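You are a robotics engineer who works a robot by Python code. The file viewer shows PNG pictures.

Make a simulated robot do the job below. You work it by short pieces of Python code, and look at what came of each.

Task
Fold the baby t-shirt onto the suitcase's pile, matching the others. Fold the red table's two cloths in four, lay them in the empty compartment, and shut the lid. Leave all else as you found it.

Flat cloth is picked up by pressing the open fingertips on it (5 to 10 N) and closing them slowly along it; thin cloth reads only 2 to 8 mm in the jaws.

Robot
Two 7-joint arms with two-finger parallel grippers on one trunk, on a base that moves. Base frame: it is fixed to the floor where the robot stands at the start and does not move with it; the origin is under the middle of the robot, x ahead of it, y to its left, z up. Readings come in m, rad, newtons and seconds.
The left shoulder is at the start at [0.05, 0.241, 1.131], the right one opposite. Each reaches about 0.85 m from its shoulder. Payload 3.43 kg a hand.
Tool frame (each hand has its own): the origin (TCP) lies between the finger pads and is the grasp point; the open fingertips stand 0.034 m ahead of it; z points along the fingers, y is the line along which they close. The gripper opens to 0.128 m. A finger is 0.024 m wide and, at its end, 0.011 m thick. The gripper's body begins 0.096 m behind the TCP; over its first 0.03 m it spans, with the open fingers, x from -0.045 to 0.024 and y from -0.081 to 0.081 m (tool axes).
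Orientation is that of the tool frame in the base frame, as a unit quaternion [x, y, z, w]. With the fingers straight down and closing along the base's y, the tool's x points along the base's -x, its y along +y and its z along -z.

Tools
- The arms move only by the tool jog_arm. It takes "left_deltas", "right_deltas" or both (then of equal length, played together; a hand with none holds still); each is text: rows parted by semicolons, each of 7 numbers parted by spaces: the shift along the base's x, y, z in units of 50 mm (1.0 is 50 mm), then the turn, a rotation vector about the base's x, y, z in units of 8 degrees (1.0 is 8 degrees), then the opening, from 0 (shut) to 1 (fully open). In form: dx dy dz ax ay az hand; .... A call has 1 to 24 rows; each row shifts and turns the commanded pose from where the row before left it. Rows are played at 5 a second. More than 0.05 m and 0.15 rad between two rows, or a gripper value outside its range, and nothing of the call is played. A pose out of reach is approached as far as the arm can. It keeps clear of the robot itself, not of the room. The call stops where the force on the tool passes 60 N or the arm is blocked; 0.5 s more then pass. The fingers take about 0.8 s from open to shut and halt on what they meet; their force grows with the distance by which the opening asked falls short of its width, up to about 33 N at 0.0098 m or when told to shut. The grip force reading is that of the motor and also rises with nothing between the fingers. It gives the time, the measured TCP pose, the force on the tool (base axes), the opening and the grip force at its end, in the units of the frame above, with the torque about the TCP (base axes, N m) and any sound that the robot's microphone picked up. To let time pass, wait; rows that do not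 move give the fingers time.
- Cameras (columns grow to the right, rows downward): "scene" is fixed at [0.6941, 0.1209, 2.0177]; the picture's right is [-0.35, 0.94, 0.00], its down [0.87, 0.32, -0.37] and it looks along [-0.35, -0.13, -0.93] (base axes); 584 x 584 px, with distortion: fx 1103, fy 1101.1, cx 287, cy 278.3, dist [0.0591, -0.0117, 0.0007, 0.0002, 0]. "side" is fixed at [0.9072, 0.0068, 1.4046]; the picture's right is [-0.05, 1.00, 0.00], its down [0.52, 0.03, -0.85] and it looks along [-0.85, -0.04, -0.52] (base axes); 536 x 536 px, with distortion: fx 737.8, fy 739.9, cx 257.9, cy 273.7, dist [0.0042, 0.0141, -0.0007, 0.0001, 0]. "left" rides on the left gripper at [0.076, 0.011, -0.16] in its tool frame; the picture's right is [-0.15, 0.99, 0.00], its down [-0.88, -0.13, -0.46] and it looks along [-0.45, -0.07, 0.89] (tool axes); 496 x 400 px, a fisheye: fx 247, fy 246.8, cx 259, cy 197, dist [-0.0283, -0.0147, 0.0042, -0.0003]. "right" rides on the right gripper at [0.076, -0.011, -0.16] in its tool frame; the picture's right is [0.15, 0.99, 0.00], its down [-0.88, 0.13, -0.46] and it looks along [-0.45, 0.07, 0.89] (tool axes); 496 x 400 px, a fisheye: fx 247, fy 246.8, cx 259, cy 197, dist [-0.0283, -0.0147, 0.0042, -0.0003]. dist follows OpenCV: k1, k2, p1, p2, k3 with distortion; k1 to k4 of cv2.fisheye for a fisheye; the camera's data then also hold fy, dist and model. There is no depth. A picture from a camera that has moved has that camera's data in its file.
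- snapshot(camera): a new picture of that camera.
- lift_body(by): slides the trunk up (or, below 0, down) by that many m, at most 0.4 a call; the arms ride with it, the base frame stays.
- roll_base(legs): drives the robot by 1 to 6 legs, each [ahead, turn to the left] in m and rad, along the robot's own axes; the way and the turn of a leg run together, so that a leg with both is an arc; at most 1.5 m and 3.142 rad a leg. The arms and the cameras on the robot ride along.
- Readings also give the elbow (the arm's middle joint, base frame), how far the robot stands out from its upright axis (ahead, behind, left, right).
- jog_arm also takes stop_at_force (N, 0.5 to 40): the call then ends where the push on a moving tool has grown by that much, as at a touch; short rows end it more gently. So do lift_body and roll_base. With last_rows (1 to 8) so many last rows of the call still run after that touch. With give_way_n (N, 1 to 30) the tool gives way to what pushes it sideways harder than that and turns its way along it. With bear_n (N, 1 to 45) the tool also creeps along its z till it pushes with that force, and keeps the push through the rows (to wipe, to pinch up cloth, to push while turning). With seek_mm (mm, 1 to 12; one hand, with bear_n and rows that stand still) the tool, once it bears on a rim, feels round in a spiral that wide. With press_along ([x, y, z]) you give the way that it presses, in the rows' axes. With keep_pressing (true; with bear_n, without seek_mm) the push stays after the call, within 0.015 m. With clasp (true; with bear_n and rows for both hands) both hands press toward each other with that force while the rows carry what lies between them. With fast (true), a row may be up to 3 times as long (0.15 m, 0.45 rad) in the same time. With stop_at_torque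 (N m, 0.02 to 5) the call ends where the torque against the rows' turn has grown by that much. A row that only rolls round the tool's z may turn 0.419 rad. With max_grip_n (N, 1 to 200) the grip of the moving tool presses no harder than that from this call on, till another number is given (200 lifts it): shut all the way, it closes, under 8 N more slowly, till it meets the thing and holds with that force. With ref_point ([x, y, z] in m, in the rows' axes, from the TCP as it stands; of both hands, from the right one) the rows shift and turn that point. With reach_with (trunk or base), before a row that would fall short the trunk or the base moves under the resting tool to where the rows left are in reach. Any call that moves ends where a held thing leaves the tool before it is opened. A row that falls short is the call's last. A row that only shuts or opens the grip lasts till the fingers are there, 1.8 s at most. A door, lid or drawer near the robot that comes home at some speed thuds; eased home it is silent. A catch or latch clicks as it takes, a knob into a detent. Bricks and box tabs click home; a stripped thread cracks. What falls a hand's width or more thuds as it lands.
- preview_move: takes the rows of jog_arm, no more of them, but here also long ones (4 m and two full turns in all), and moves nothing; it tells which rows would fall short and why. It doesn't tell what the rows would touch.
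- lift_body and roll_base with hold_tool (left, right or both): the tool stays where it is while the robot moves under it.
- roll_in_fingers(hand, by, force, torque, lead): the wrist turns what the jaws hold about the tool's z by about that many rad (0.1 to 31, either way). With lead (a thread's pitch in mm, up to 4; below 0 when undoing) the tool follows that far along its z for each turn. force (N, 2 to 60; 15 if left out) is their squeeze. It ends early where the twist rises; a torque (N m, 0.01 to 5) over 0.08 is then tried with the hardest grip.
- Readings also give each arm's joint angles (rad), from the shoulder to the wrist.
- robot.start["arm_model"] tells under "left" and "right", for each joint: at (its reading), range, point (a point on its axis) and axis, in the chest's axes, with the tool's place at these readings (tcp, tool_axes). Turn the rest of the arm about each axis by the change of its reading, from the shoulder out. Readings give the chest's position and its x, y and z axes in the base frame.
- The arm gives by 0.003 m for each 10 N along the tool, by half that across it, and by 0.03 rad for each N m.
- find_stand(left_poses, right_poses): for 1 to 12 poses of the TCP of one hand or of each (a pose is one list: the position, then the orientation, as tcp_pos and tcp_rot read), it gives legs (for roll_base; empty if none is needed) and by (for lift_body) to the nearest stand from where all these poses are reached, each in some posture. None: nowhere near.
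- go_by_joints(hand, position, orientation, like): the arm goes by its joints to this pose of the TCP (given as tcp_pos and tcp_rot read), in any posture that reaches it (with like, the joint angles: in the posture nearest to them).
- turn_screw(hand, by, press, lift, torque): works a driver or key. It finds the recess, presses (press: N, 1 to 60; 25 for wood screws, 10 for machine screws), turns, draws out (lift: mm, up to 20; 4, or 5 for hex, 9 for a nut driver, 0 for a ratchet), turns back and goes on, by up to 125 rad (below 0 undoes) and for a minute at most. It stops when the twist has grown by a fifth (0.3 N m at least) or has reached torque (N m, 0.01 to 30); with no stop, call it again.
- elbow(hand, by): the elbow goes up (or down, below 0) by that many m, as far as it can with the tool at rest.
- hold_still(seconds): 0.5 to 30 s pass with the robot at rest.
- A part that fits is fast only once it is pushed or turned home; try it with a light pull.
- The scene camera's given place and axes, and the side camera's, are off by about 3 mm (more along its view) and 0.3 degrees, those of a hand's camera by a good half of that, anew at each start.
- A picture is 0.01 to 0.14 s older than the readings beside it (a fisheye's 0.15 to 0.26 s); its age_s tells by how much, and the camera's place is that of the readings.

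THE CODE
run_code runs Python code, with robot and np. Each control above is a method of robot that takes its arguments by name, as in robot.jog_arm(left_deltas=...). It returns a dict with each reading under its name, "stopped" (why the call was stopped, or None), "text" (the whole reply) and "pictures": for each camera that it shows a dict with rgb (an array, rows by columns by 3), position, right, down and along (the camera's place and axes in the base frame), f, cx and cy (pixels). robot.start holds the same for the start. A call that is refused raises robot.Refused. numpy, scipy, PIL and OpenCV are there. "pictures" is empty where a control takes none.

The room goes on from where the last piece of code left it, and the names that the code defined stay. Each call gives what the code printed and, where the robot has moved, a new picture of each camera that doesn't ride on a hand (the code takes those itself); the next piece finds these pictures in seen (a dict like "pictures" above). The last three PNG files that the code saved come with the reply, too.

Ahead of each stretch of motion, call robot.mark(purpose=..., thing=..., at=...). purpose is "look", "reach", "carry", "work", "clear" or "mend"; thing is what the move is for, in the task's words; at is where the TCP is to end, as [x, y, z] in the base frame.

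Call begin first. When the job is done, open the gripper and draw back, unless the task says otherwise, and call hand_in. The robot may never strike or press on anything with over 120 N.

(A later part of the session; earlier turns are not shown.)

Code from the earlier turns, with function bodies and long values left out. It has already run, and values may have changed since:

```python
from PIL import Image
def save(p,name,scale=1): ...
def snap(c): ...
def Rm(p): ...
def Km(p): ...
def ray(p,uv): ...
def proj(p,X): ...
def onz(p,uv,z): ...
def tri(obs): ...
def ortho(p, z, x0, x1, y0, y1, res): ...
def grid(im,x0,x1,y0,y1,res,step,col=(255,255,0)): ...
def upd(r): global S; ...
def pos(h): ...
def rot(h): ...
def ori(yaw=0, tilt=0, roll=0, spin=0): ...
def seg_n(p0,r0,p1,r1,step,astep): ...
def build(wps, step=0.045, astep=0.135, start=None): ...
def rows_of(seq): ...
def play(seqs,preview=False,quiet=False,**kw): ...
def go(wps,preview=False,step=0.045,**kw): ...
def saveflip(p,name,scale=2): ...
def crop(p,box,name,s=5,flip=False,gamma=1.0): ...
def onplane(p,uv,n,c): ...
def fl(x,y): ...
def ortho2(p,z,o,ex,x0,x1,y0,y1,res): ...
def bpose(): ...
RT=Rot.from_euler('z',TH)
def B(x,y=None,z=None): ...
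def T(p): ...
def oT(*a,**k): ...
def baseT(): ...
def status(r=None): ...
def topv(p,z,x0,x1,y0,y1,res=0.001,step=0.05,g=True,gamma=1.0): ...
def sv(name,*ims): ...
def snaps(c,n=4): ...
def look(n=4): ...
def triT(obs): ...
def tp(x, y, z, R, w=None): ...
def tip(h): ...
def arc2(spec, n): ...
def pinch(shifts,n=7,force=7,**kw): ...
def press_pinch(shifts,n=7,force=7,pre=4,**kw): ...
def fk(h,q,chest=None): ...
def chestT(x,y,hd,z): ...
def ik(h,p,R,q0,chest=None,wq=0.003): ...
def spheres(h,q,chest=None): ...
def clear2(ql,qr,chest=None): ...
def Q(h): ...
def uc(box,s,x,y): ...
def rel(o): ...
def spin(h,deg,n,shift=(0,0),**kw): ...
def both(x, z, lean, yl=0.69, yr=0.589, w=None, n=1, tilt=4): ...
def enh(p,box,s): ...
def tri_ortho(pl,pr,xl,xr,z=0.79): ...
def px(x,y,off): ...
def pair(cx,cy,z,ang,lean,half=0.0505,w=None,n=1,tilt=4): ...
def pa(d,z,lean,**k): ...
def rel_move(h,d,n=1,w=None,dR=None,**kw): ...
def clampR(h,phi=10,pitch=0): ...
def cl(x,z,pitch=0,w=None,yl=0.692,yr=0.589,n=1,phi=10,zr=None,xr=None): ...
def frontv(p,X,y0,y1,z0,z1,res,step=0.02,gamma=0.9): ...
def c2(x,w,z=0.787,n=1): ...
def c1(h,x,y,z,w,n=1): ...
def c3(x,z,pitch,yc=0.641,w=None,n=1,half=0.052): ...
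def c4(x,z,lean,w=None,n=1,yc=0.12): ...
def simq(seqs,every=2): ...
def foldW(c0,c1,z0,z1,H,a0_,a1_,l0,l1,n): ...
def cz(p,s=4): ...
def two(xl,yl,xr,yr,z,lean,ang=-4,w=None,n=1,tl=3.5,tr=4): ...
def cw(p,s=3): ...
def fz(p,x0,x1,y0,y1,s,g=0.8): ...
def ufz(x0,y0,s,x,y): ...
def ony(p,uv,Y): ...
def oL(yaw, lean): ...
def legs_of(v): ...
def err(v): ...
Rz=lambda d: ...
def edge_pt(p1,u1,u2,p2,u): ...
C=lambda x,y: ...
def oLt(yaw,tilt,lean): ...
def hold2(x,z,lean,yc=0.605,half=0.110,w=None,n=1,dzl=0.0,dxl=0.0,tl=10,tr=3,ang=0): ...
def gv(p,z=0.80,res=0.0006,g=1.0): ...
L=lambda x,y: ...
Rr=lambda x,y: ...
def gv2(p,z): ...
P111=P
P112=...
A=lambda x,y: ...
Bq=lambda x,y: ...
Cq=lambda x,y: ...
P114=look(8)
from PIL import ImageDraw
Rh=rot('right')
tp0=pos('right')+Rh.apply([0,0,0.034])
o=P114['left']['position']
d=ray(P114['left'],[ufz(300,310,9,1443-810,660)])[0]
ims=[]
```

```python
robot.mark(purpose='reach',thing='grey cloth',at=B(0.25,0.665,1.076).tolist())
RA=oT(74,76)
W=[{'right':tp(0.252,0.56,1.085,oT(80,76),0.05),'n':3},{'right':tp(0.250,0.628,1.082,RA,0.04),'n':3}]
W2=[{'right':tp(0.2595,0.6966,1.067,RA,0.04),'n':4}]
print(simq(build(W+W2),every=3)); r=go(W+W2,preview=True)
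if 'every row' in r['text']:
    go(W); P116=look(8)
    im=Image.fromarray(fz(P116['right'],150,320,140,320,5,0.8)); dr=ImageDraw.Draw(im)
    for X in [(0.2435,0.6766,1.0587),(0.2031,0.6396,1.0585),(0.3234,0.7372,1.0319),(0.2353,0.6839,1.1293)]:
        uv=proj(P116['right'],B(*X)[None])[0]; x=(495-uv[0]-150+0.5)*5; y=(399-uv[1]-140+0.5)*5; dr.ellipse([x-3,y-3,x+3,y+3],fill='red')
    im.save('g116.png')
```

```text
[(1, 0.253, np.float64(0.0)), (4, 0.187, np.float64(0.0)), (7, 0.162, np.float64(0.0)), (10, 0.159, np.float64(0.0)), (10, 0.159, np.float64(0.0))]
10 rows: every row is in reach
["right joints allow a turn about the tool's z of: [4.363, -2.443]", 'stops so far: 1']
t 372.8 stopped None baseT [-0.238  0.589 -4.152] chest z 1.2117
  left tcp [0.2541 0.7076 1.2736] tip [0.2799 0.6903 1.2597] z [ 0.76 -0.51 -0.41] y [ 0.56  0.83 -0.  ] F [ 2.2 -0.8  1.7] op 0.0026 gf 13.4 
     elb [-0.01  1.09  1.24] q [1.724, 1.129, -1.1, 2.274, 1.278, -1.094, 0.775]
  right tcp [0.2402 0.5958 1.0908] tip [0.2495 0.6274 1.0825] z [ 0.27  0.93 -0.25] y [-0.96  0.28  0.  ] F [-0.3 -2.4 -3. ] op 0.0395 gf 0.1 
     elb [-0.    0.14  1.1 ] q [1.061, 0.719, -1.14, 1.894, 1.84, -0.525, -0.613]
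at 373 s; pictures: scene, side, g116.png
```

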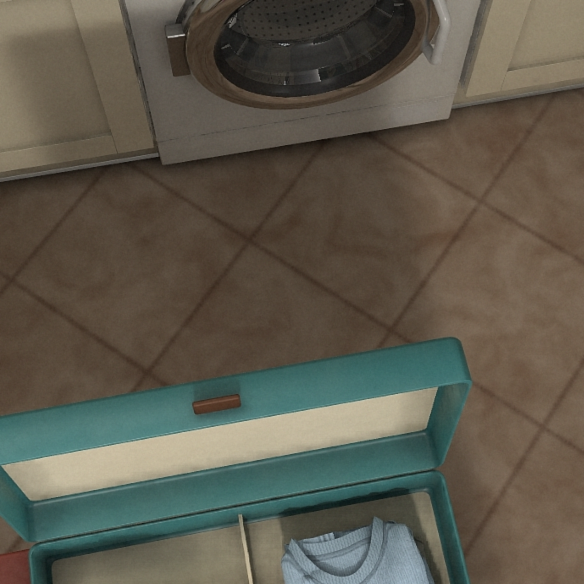

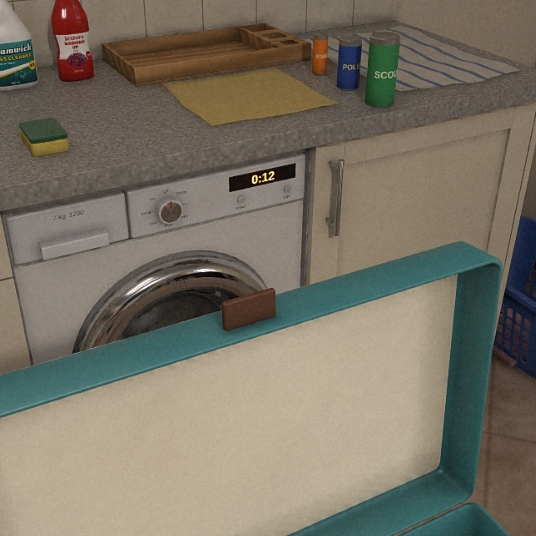

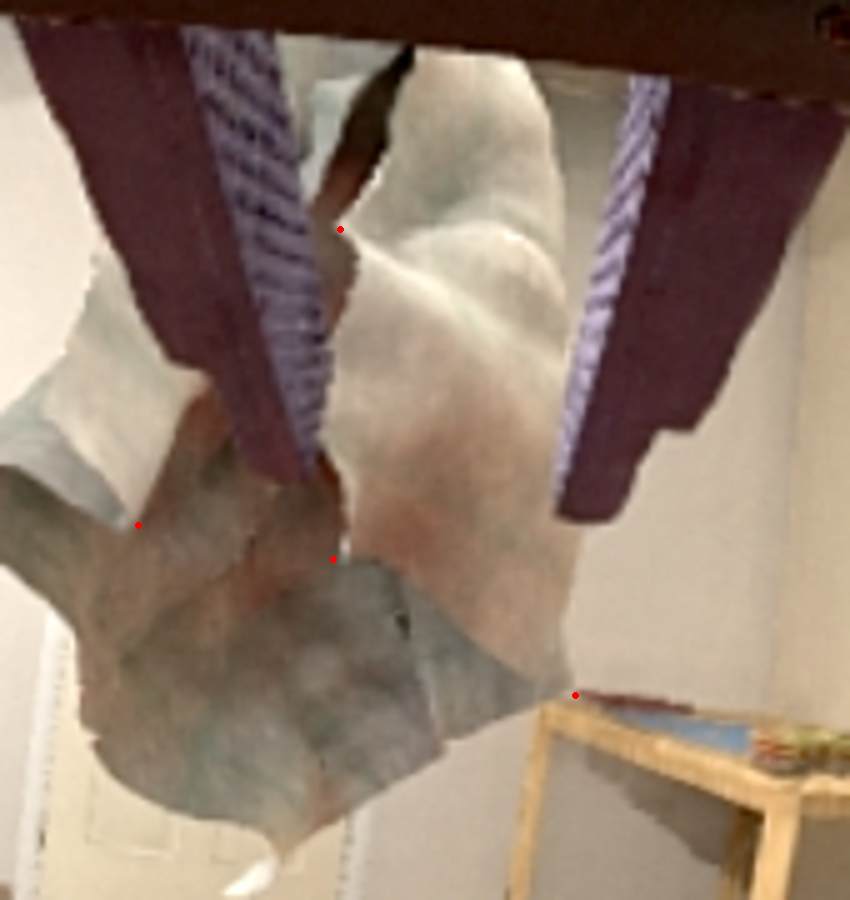

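```python
go([{'right':tp(0.2495,0.662,1.0765,RA,0.04),'n':2},{'right':tp(0.259,0.699,1.068,RA,0.04),'n':3}],quiet=True)
a=snap('right')
go([{'right':tp(0.2555,0.70,1.068,RA,0.0),'n':3},{'right':(None,None,0.0),'n':2}])
P117=look(4)
sv('g117.png',fz(a,165,315,150,300,5,0.8),fz(P117['right'],165,315,150,300,5,0.8))
```

```text
["right joints allow a turn about the tool's z of: [4.363, -2.443]", 'stops so far: 1']
["right joints allow a turn about the tool's z of: [4.363, -2.443]", 'stops so far: 1']
t 375.4 stopped None baseT [-0.238  0.589 -4.152] chest z 1.2114
  left tcp [0.2543 0.708  1.274 ] tip [0.2801 0.6907 1.2601] z [ 0.76 -0.51 -0.41] y [ 0.56  0.83 -0.  ] F [ 2.3 -0.8  1.8] op 0.0026 gf 13.6 
     elb [-0.01  1.09  1.24] q [1.726, 1.127, -1.1, 2.272, 1.278, -1.096, 0.775]
  right tcp [0.2466 0.6688 1.0769] tip [0.2558 0.7005 1.0687] z [ 0.27  0.93 -0.24] y [-0.96  0.28 -0.  ] F [ 0.9 -3.4 -1.2] op 0.0018 gf 32.6 
     elb [0.04 0.19 1.1 ] q [1.127, 0.524, -1.271, 1.798, 1.637, -0.426, -0.438]
at 376 s; pictures: scene, side, g117.png
```

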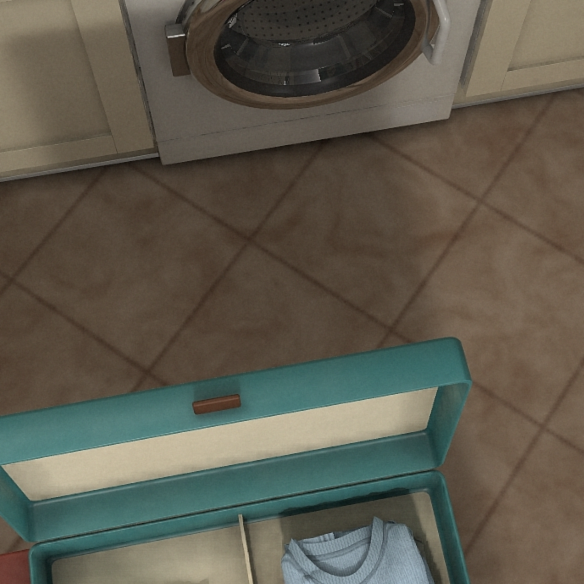

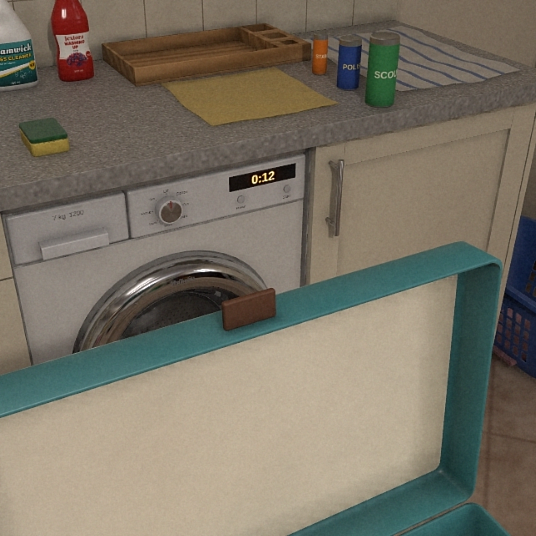

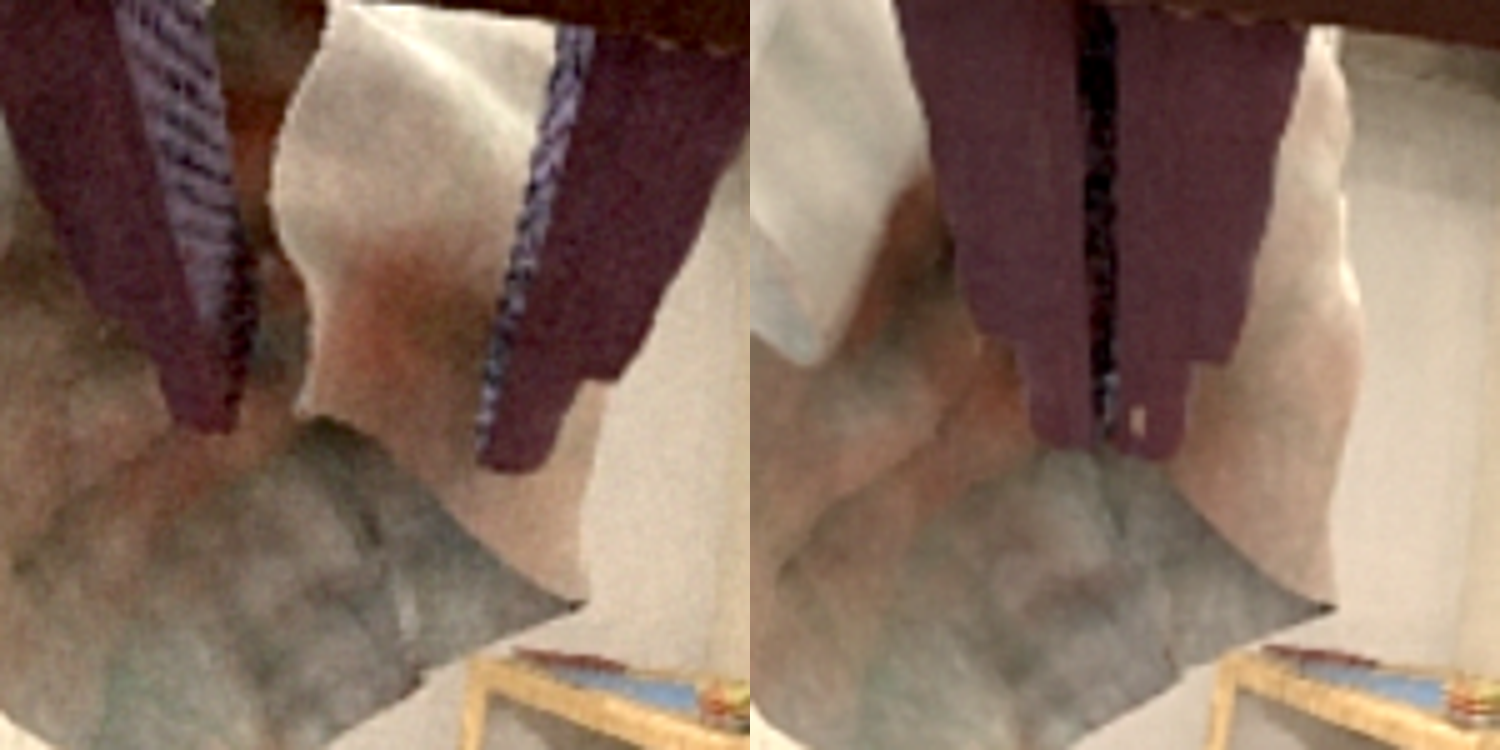

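```python
robot.mark(purpose='work',thing='grey cloth',at=B(0.2,0.71,1.11).tolist())
W=[{'left':tp(0.27,0.70,1.235,oT(-28,61)),'right':tp(0.245,0.615,1.055,oLt(79,60,6)),'n':3},
   {'left':tp(0.25,0.71,1.17,oT(-16,52)),'right':tp(0.235,0.545,1.055,oLt(85,36,17)),'n':4},
   {'left':tp(0.23,0.715,1.085,oT(0,42)),'right':tp(0.22,0.503,1.075,oLt(90,12,28)),'n':4}]
print(simq(build(W),every=3)); r=go(W,preview=True)
if 'every row' in r['text']:
    go(W); _=look(4)
    P=look(4); P118=P
    saveflip(P['left'],'g118l.png'); saveflip(P['right'],'g118r.png')
```

```text
[(1, 0.159, np.float64(0.0)), (4, 0.169, np.float64(0.0)), (7, 0.175, np.float64(0.0)), (10, 0.121, np.float64(0.0)), (11, 0.106, np.float64(0.0))]
11 rows: every row is in reach
["left joints allow a turn about the tool's z of: [4.887, -1.571]", "right joints allow a turn about the tool's z of: [3.316, -2.793]", 'stops so far: 1']
t 378.5 stopped None baseT [-0.238  0.589 -4.152] chest z 1.2122
  left tcp [0.2074 0.7147 1.1105] tip [0.2303 0.7145 1.0854] z [ 0.67 -0.   -0.74] y [ 0.01  1.   -0.  ] F [1.  0.8 0.2] op 0.0026 gf 13.4 
     elb [0.08 1.01 1.25] q [1.693, 0.773, -1.381, 2.403, 1.091, -1.761, 1.606]
  right tcp [0.204  0.4958 1.1037] tip [0.2198 0.5028 1.0744] z [ 0.46  0.21 -0.86] y [-0.88  0.   -0.47] F [ 4.2  0.3 -2.5] op 0.0018 gf 32.4 
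     elb [0.03 0.16 1.26] q [1.763, 0.653, -1.44, 2.126, 1.384, -1.41, -0.185]
at 379 s; pictures: scene, side, g118l.png, g118r.png
```

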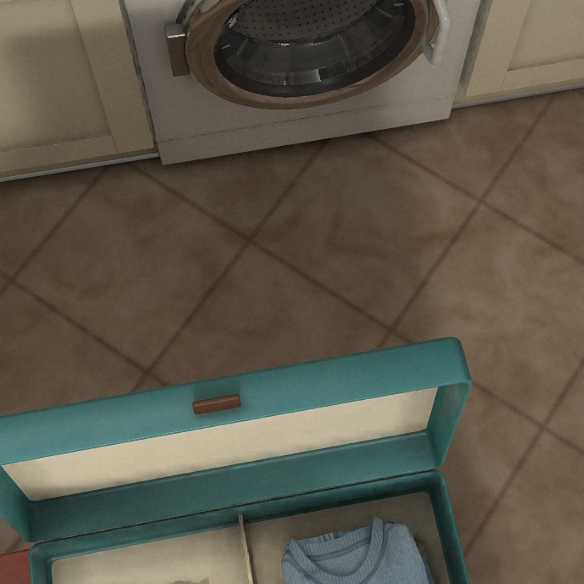

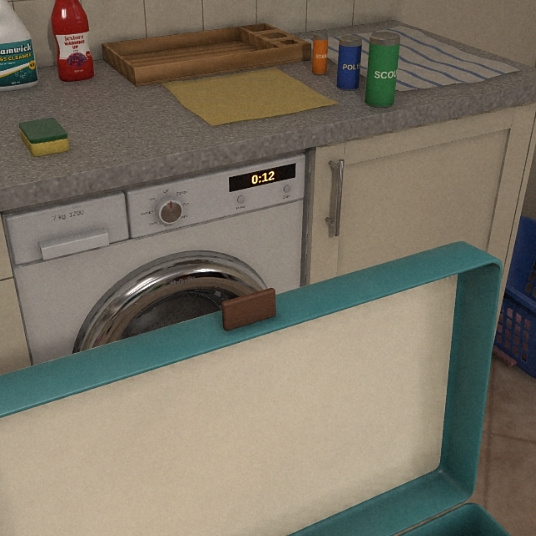

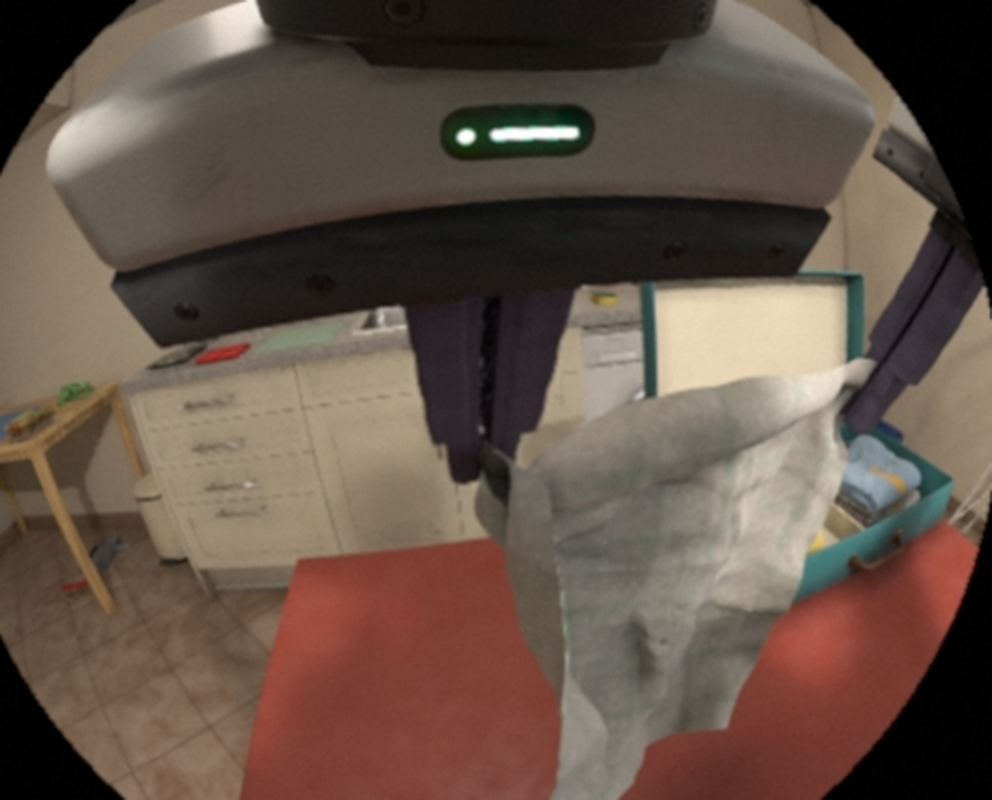

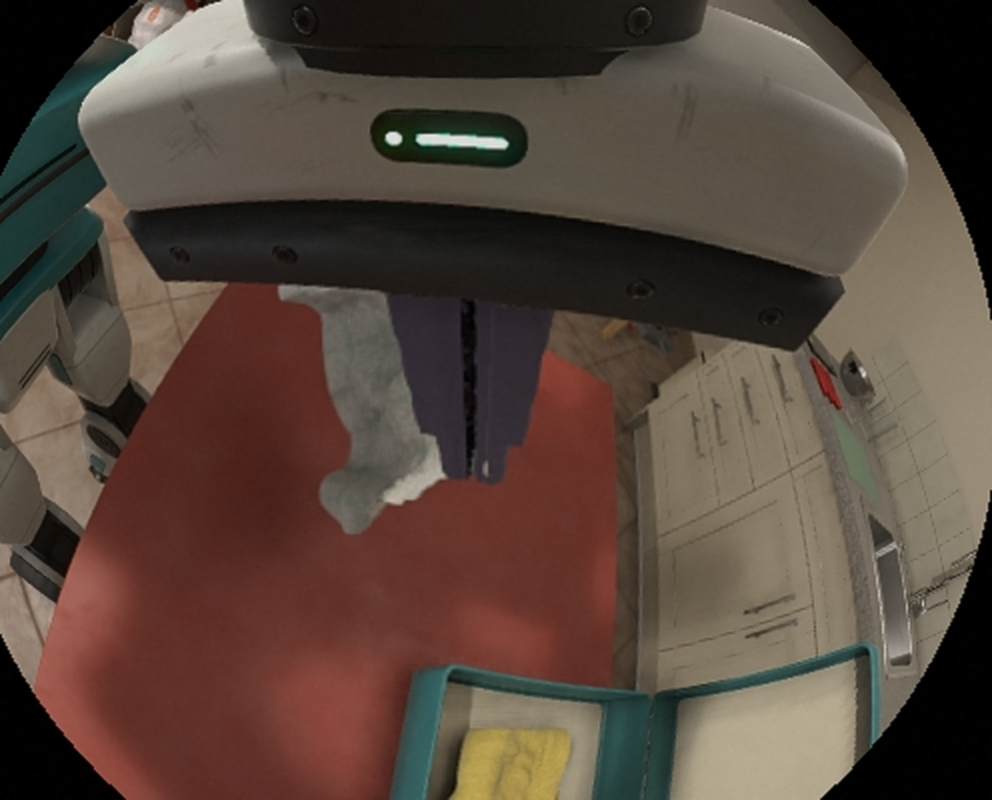

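```python
sv('g119f.png',frontv(P118['left'],0.22,0.44,0.78,0.78,1.12,0.0005))
W=[{'left':tp(0.22,0.722,1.075,oLt(-45,6,34)),'right':tp(0.215,0.499,1.07,oLt(90,10,28)),'n':5},
   {'left':tp(0.21,0.728,1.065,oLt(-90,8,27)),'right':tp(0.21,0.496,1.062,oLt(90,10,27)),'n':6}]
print(simq(build(W),every=3)); r=go(W,preview=True)
if 'every row' in r['text']:
    go(W); _=look(4)
    P=look(4); P119=P
    sv('g119c.png',fz(P['left'],160,380,130,350,4,0.9),fz(P['right'],110,330,130,350,4,0.8))
```

```text
[(1, 0.111, np.float64(0.0)), (4, 0.132, np.float64(0.0)), (7, 0.159, np.float64(0.0)), (10, 0.18, np.float64(0.0)), (12, 0.183, np.float64(0.0))]
12 rows: every row is in reach
["left joints allow a turn about the tool's z of: [2.793, -3.142]", "right joints allow a turn about the tool's z of: [3.316, -2.793]", 'stops so far: 1']
t 382.7 stopped None baseT [-0.238  0.589 -4.152] chest z 1.212
  left tcp [0.1943 0.7216 1.0962] tip [0.2099 0.716  1.0665] z [ 0.46 -0.17 -0.87] y [0.89 0.02 0.46] F [  4.1 -29.3  -0.1] op 0.0039 gf 33.3 
     elb [0.04 1.05 1.26] q [1.791, 0.953, -1.447, 2.318, 1.415, -1.477, -0.134]
  right tcp [0.1923 0.5019 1.0933] tip [0.2073 0.5089 1.0636] z [ 0.44  0.21 -0.87] y [-0.89 -0.02 -0.46] F [-0.4 28.6 -0.5] op 0.0018 gf 33.2 
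     elb [0.04 0.16 1.26] q [1.752, 0.639, -1.449, 2.152, 1.382, -1.412, -0.166]
at 383 s; pictures: scene, side, g119f.png, g119c.png
```

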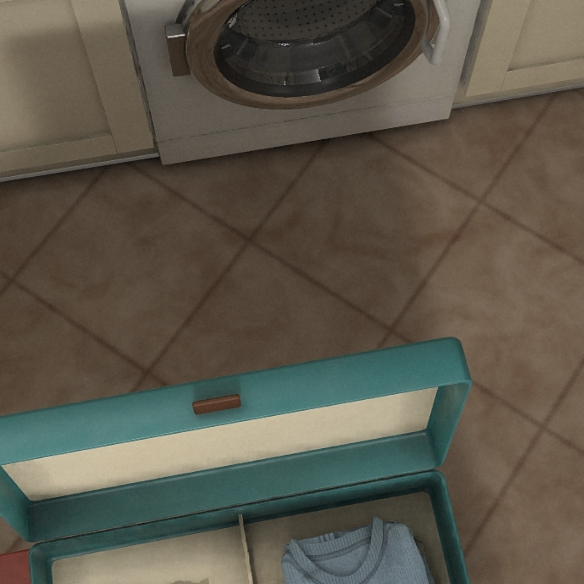

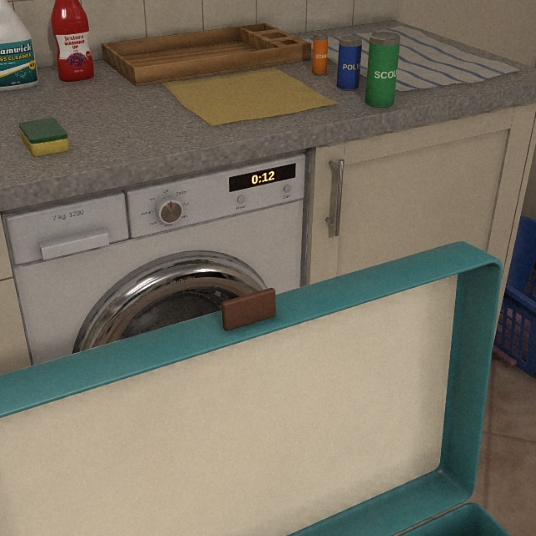

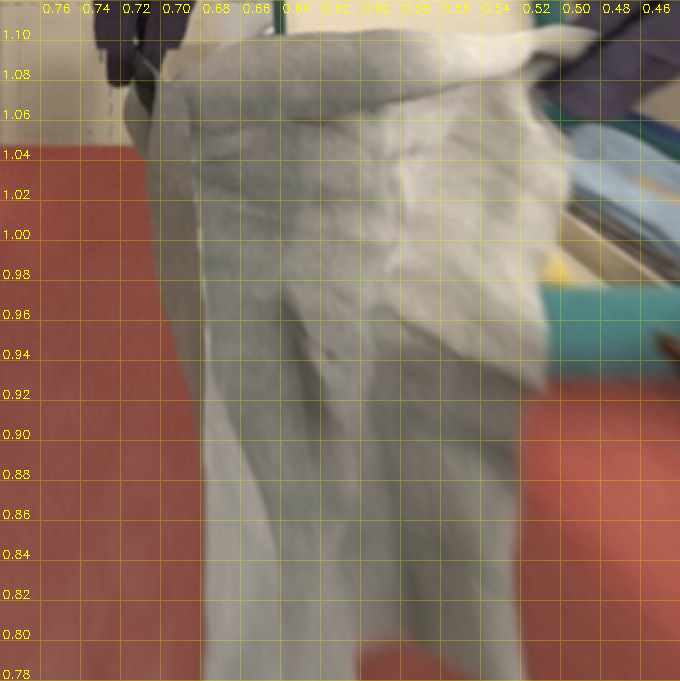

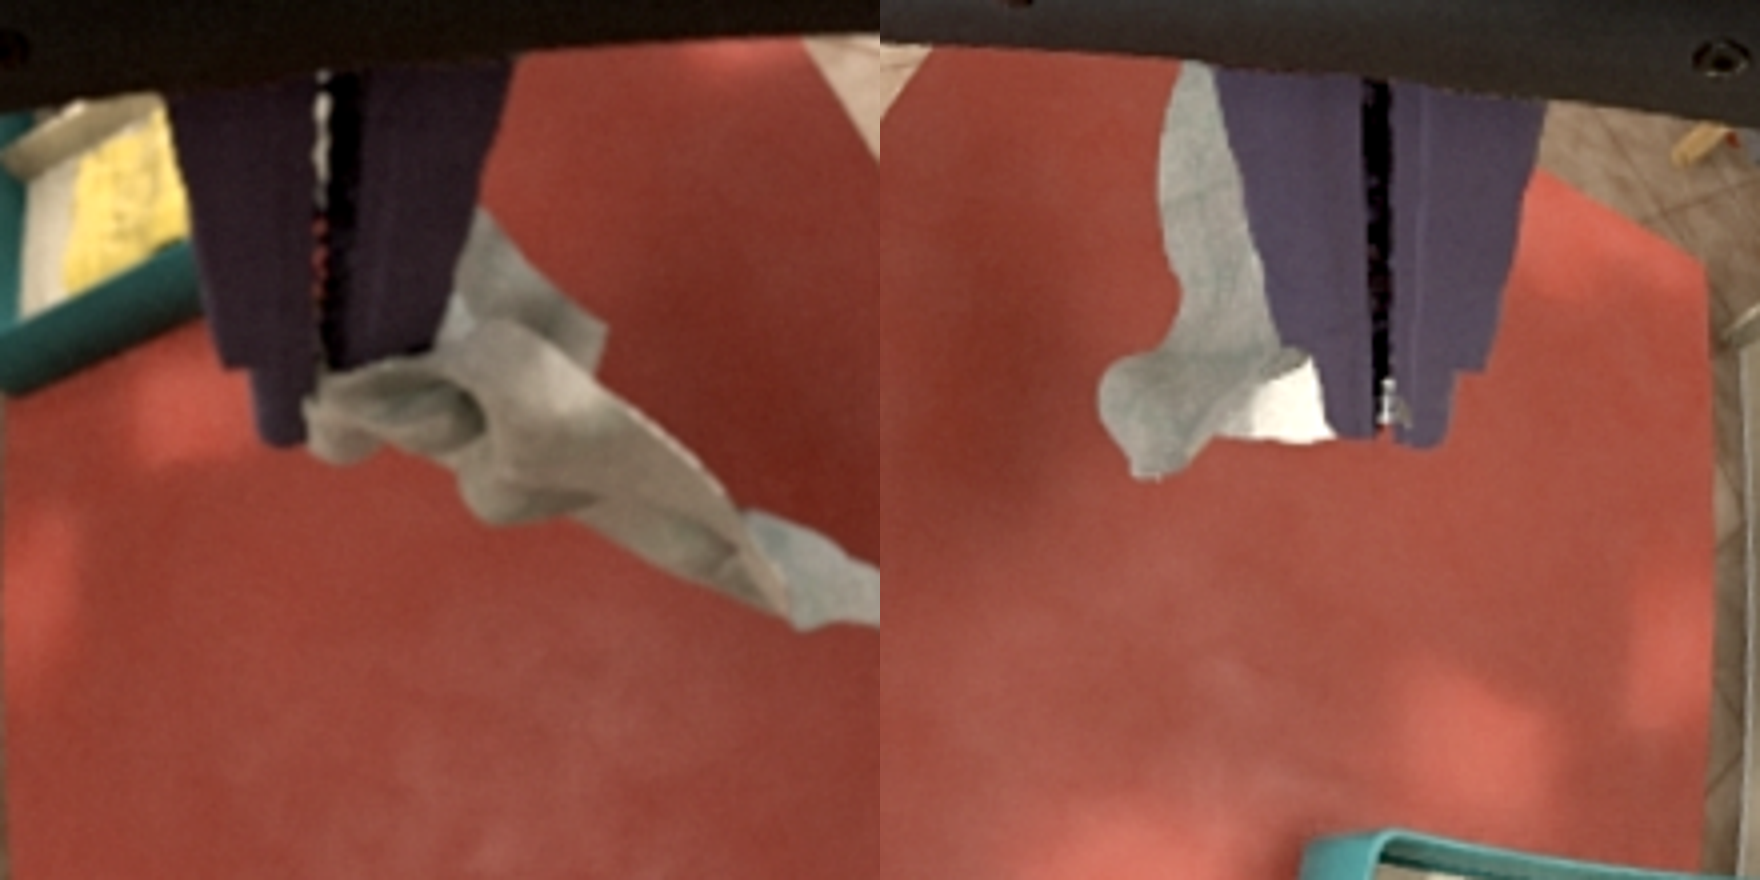

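```python
robot.mark(purpose='mend',thing='grey cloth',at=B(0.194,0.72,1.096).tolist())
go([{'left':(pos('left')+RT.apply([0,-0.014,0]),None,None),'right':(pos('right')+RT.apply([0,0.014,0]),None,None),'n':2},{'left':(None,None,None),'right':(None,None,None),'n':2}])
P=look(6); P120=P
sv('g120c.png',fz(P['left'],190,430,150,370,4,0.9),fz(P['right'],110,330,130,350,4,0.8))
```

```text
["left joints allow a turn about the tool's z of: [2.793, -3.142]", "right joints allow a turn about the tool's z of: [3.142, -2.793]", 'stops so far: 1']
t 383.8 stopped None baseT [-0.238  0.589 -4.152] chest z 1.212
  left tcp [0.1947 0.7169 1.0949] tip [0.2101 0.7121 1.065 ] z [ 0.45 -0.14 -0.88] y [0.89 0.01 0.46] F [ 2.  -6.8 -1.2] op 0.0037 gf 33.2 
     elb [0.05 1.04 1.26] q [1.792, 0.911, -1.452, 2.304, 1.412, -1.504, -0.117]
  right tcp [0.1939 0.5061 1.0923] tip [0.2091 0.5122 1.0625] z [ 0.45  0.18 -0.88] y [-0.89 -0.01 -0.46] F [-0.1  3.7 -0.4] op 0.0018 gf 32.9 
     elb [0.04 0.17 1.26] q [1.758, 0.6, -1.456, 2.135, 1.374, -1.44, -0.136]
at 384 s; pictures: scene, side, g120c.png
```

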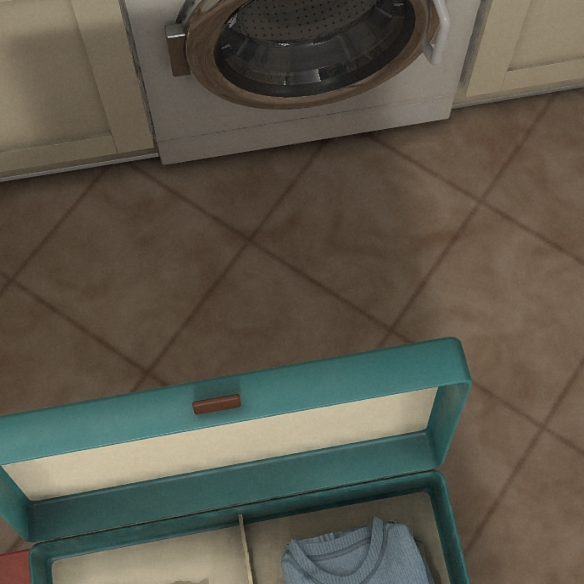

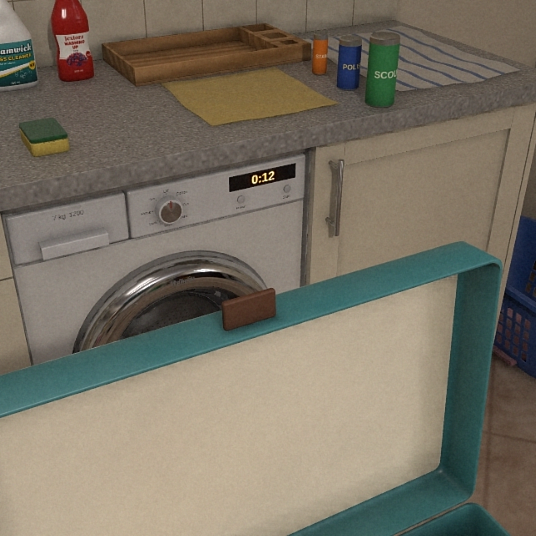

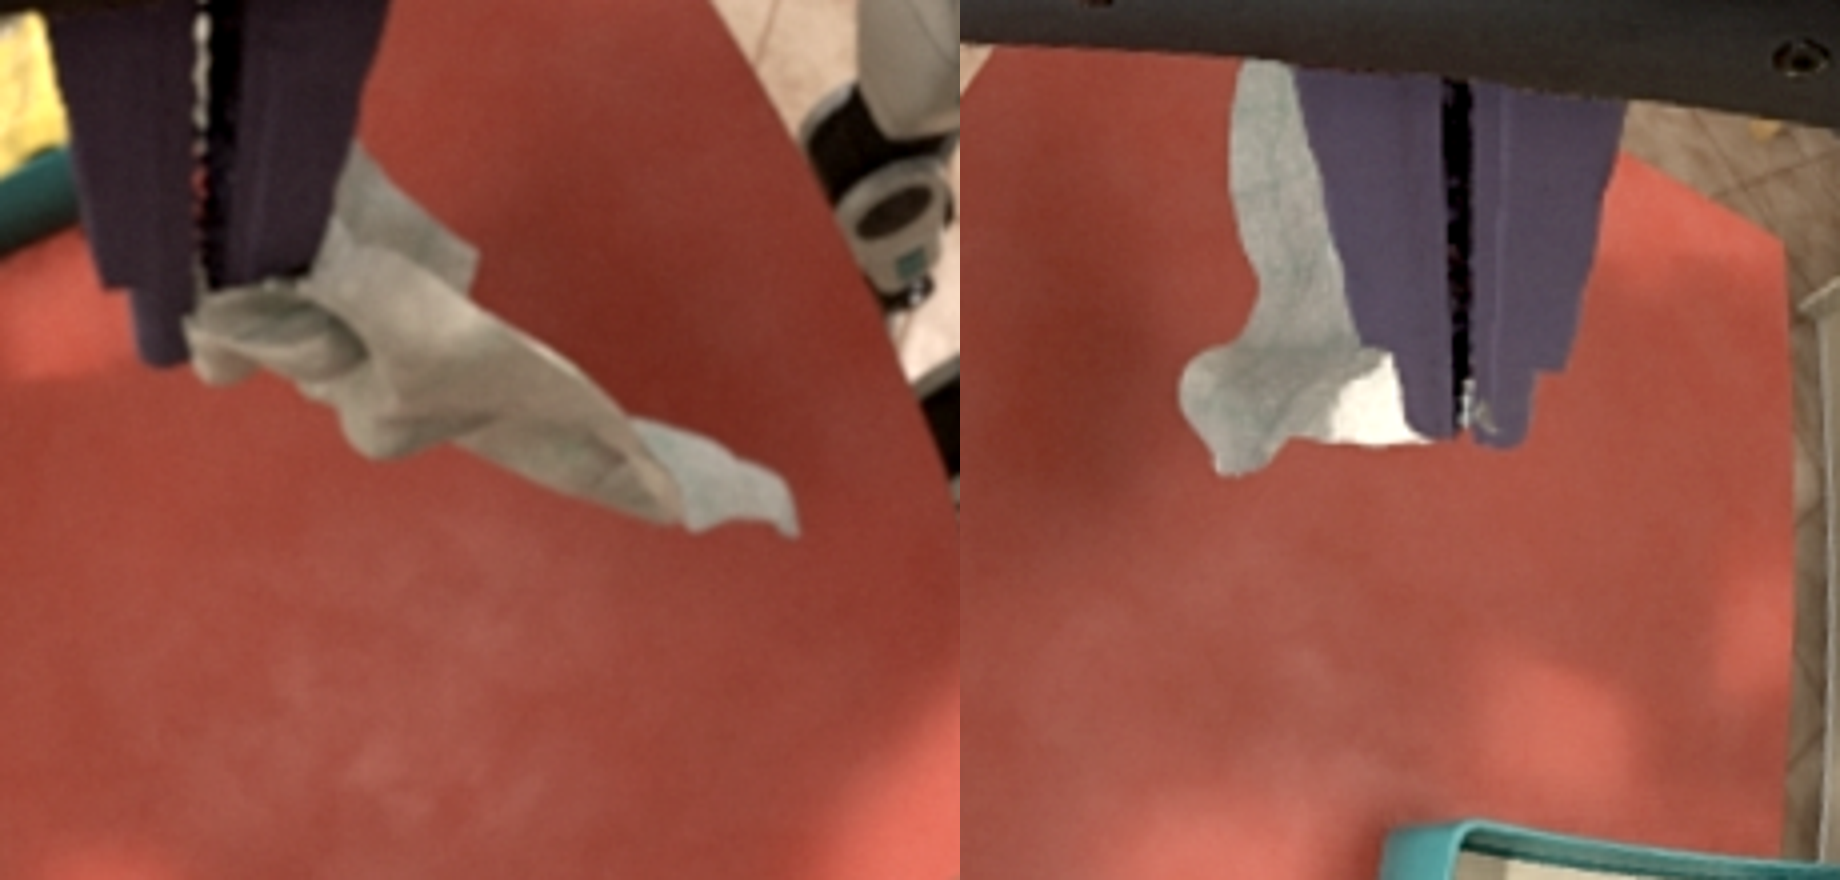

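```python
robot.mark(purpose='work',thing='grey cloth',at=B(0.35,0.73,0.91).tolist())
def hg(x,z,lean,yc=0.63,half=0.0995,w=None,n=1,dzl=0.0,dxl=0.0,yl=-68,dyl=0.0):
    return {'left':tp(x+dxl,yc+half+dyl,z+dzl,oLt(yl,8,lean),w),'right':tp(x,yc-half,z,oLt(90,10,lean),w),'n':n}
W=[hg(0.165,1.04,18,yc=0.62,yl=-78,n=2),hg(0.14,1.015,13,n=2),hg(0.155,0.985,11,n=2),hg(0.205,0.95,9,n=2),hg(0.27,0.912,9,n=2),hg(0.32,0.885,11,n=2),hg(0.355,0.872,13,n=2)]
print(simq(build(W),every=3)); r=go(W,preview=True)
if 'every row' in r['text']:
    go(W)
    P=look(6); P121=P
    sv('g121c.png',fz(P['left'],180,420,130,350,4,1.0),fz(P['right'],80,310,130,350,4,0.9))
    sv('g121t.png',topv(P['left'],0.785,0.08,0.40,0.46,0.82,0.0005,0.02,gamma=0.9),topv(P['right'],0.785,0.08,0.40,0.46,0.82,0.0005,0.02,gamma=0.8))
```

```text
[(1, 0.151, np.float64(0.0)), (4, 0.151, np.float64(0.0)), (7, 0.151, np.float64(0.0)), (10, 0.151, np.float64(0.0)), (13, 0.151, np.float64(0.0)), (14, 0.151, np.float64(0.0))]
14 rows: every row is in reach
["left joints allow a turn about the tool's z of: [2.793, -3.316]", "right joints allow a turn about the tool's z of: [4.189, -2.269]", 'stops so far: 1']
t 387.4 stopped None baseT [-0.238  0.589 -4.152] chest z 1.2109
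  left tcp [0.3456 0.7353 0.9049] tip [0.3546 0.7309 0.8724] z [ 0.26 -0.13 -0.96] y [0.91 0.37 0.2 ] F [ 0.  -3.3 -0.6] op 0.0032 gf 32.7 
     elb [0.09 0.99 1.18] q [1.44, 0.695, -1.634, 1.539, 1.326, -1.159, -0.239]
  right tcp [0.3475 0.5246 0.9048] tip [0.355  0.5303 0.8721] z [ 0.22  0.17 -0.96] y [-0.97  0.   -0.22] F [ 0.8  1.4 -1.8] op 0.0018 gf 33.3 
     elb [0.09 0.27 1.17] q [1.429, 0.246, -1.604, 1.192, 1.401, -1.183, -0.691]
at 388 s; pictures: scene, side, g121c.png, g121t.png
```

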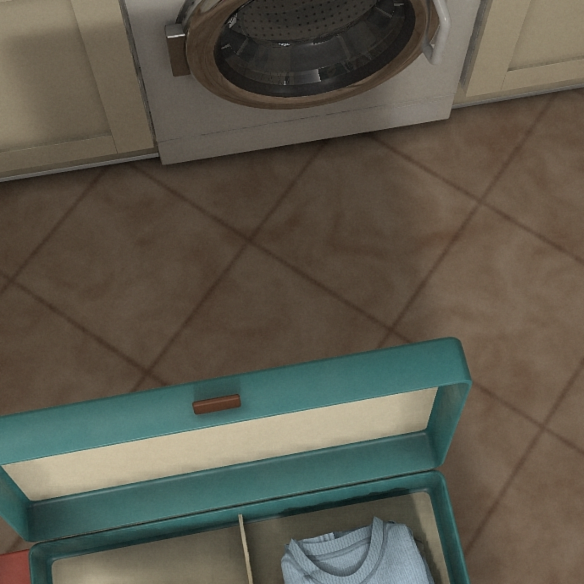

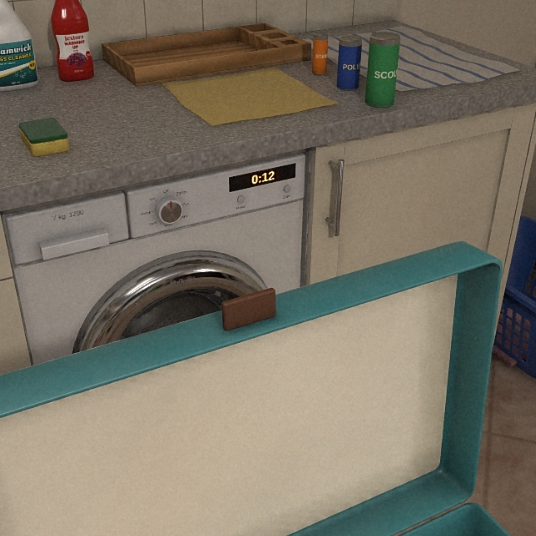

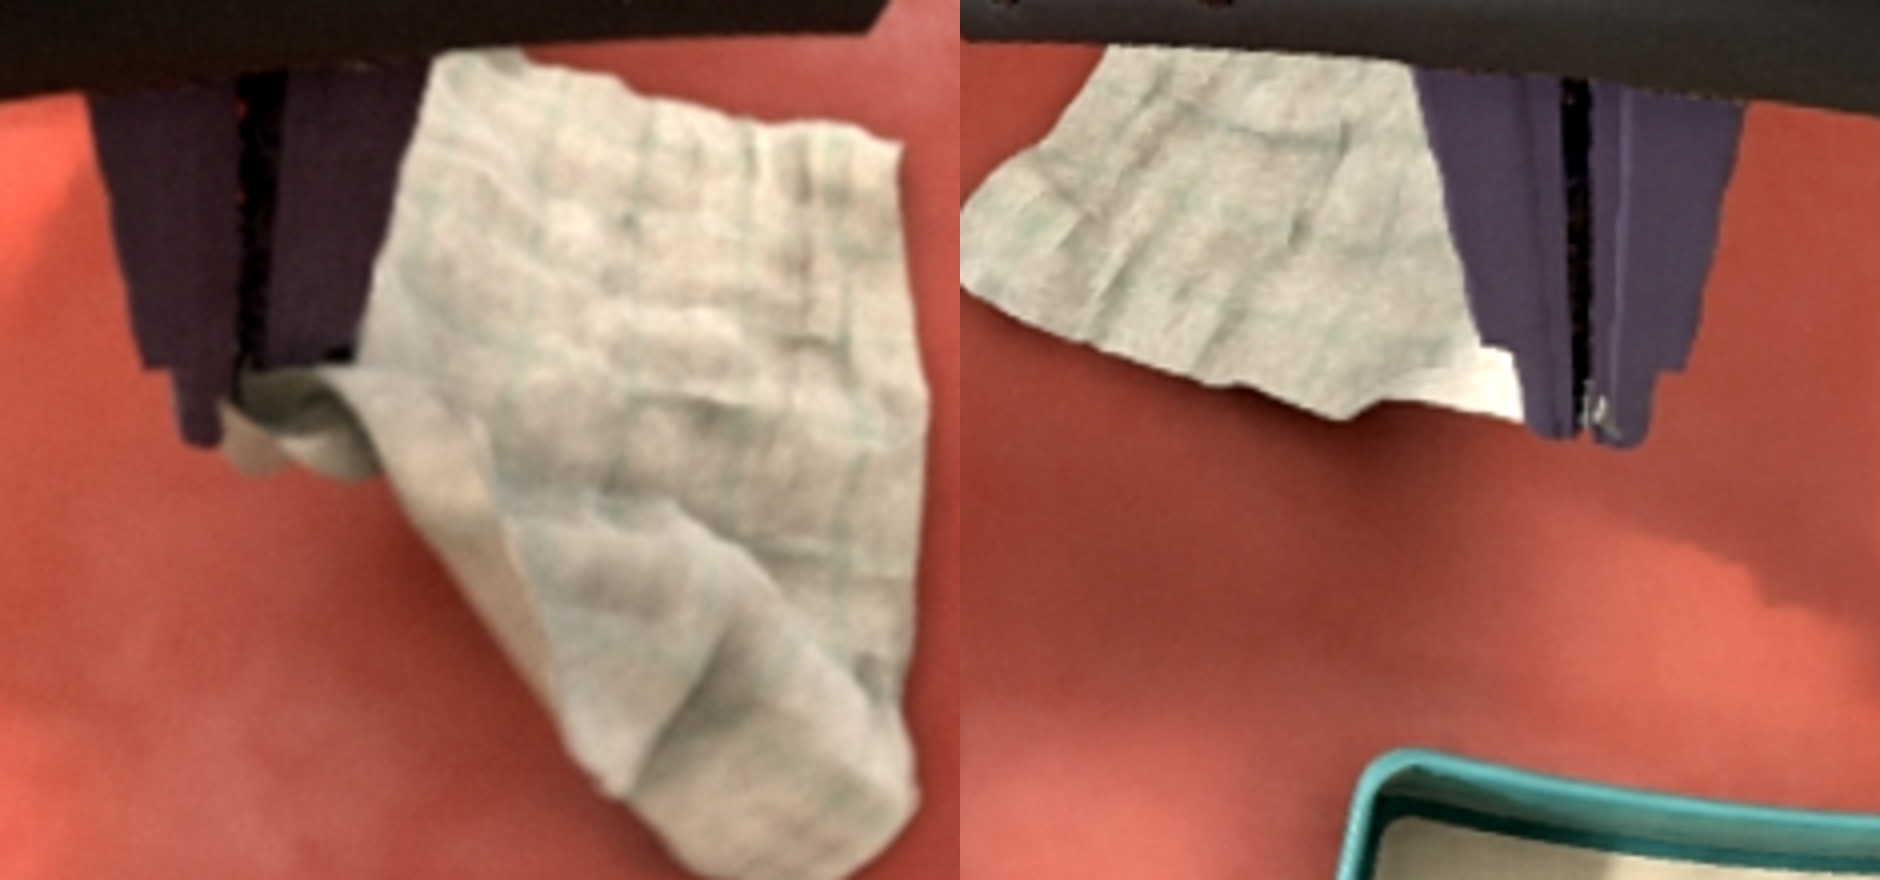

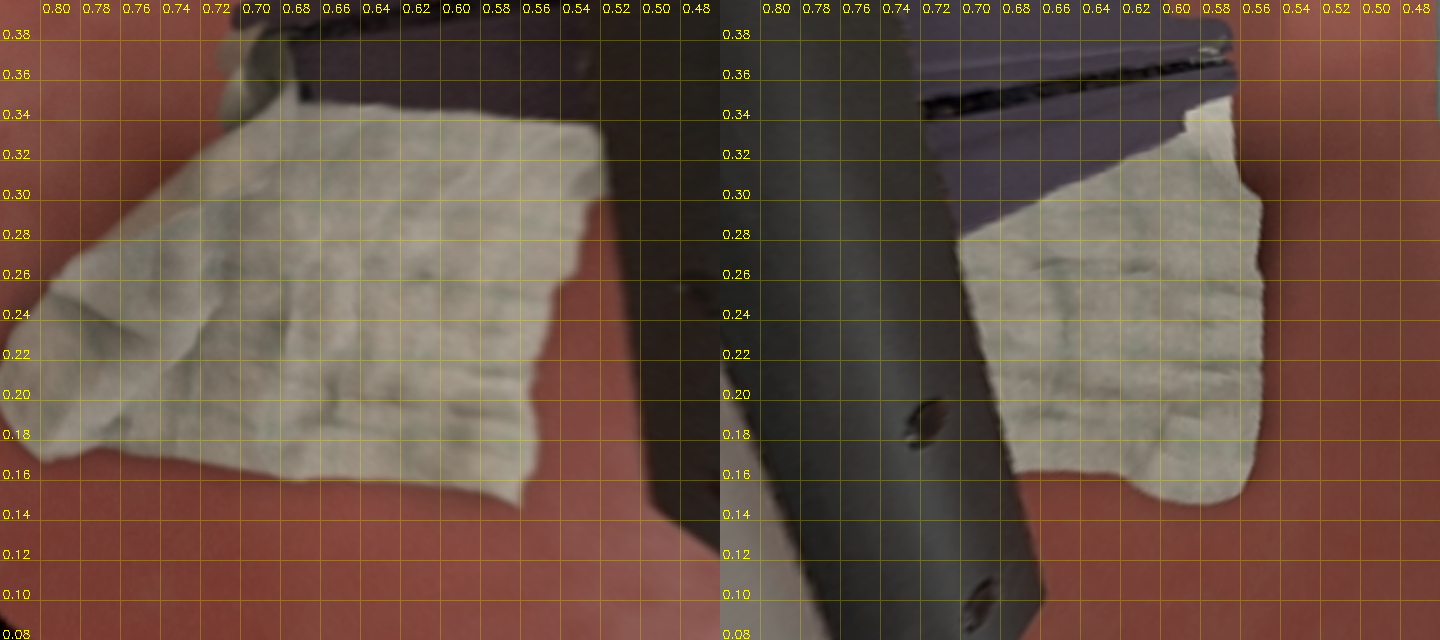

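```python
robot.mark(purpose='work',thing='grey cloth',at=B(0.41,0.75,0.83).tolist())
W=[hg(0.385,0.84,14,yc=0.64,dxl=0.004,yl=-80,n=2),hg(0.402,0.812,14,yc=0.646,dxl=0.006,yl=-95,n=2),hg(0.408,0.793,14,yc=0.647,dxl=0.006,yl=-105,dzl=0.004,n=2)]
Wr=[{'left':tp(0.416,0.752,0.795,oLt(-105,8,14),0.016),'right':tp(0.411,0.546,0.792,oLt(90,10,14),0.016),'n':2},
    {'left':tp(0.436,0.80,0.794,oLt(-105,4,14),0.018),'right':tp(0.435,0.54,0.794,oLt(90,10,17),0.018),'n':4},
    {'left':tp(0.43,0.825,0.83,oLt(-100,10,14),0.04),'right':tp(0.43,0.535,0.835,oLt(86,14,17),0.04),'n':2},
    {'left':tp(0.31,0.82,0.93,oLt(-90,24,6),0.09),'right':tp(0.30,0.54,0.93,oLt(84,24,6),0.09)}]
r=go(W+Wr,preview=True)
if 'every row' in r['text']:
    go(W+Wr)
    P=look(6); P122=P
    sv('g122c.png',fz(P['left'],110,380,135,375,3,1.0),fz(P['right'],110,380,135,375,3,0.9))
    sv('g122t.png',topv(P['left'],0.785,0.10,0.48,0.49,0.87,0.0005,0.02,gamma=0.9),topv(P['right'],0.785,0.10,0.48,0.49,0.87,0.0005,0.02,gamma=0.8))
```

```text
18 rows: every row is in reach
["left joints allow a turn about the tool's z of: [1.92, -4.189]", "right joints allow a turn about the tool's z of: [3.491, -2.269]", 'stops so far: 1']
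t 391.7 stopped None baseT [-0.238  0.589 -4.152] chest z 1.2118
  left tcp [0.3065 0.8345 0.9599] tip [0.3101 0.8208 0.929 ] z [ 0.11 -0.4  -0.91] y [0.99 0.01 0.11] F [ 0.1 -1.2  0.2] op 0.09 gf 0.1 
     elb [0.02 1.07 1.19] q [1.412, 1.049, -1.466, 1.543, 1.796, -1.229, -1.08]
  right tcp [0.2966 0.5236 0.9607] tip [0.3013 0.5373 0.9299] z [ 0.14  0.4  -0.9 ] y [-0.99  0.1  -0.11] F [ 1.2 -0.6 -1.7] op 0.0897 gf 0.0 
     elb [0.07 0.2  1.17] q [1.424, 0.473, -1.475, 1.473, 1.583, -1.169, -0.599]
at 392 s; pictures: scene, side, g122c.png, g122t.png
```

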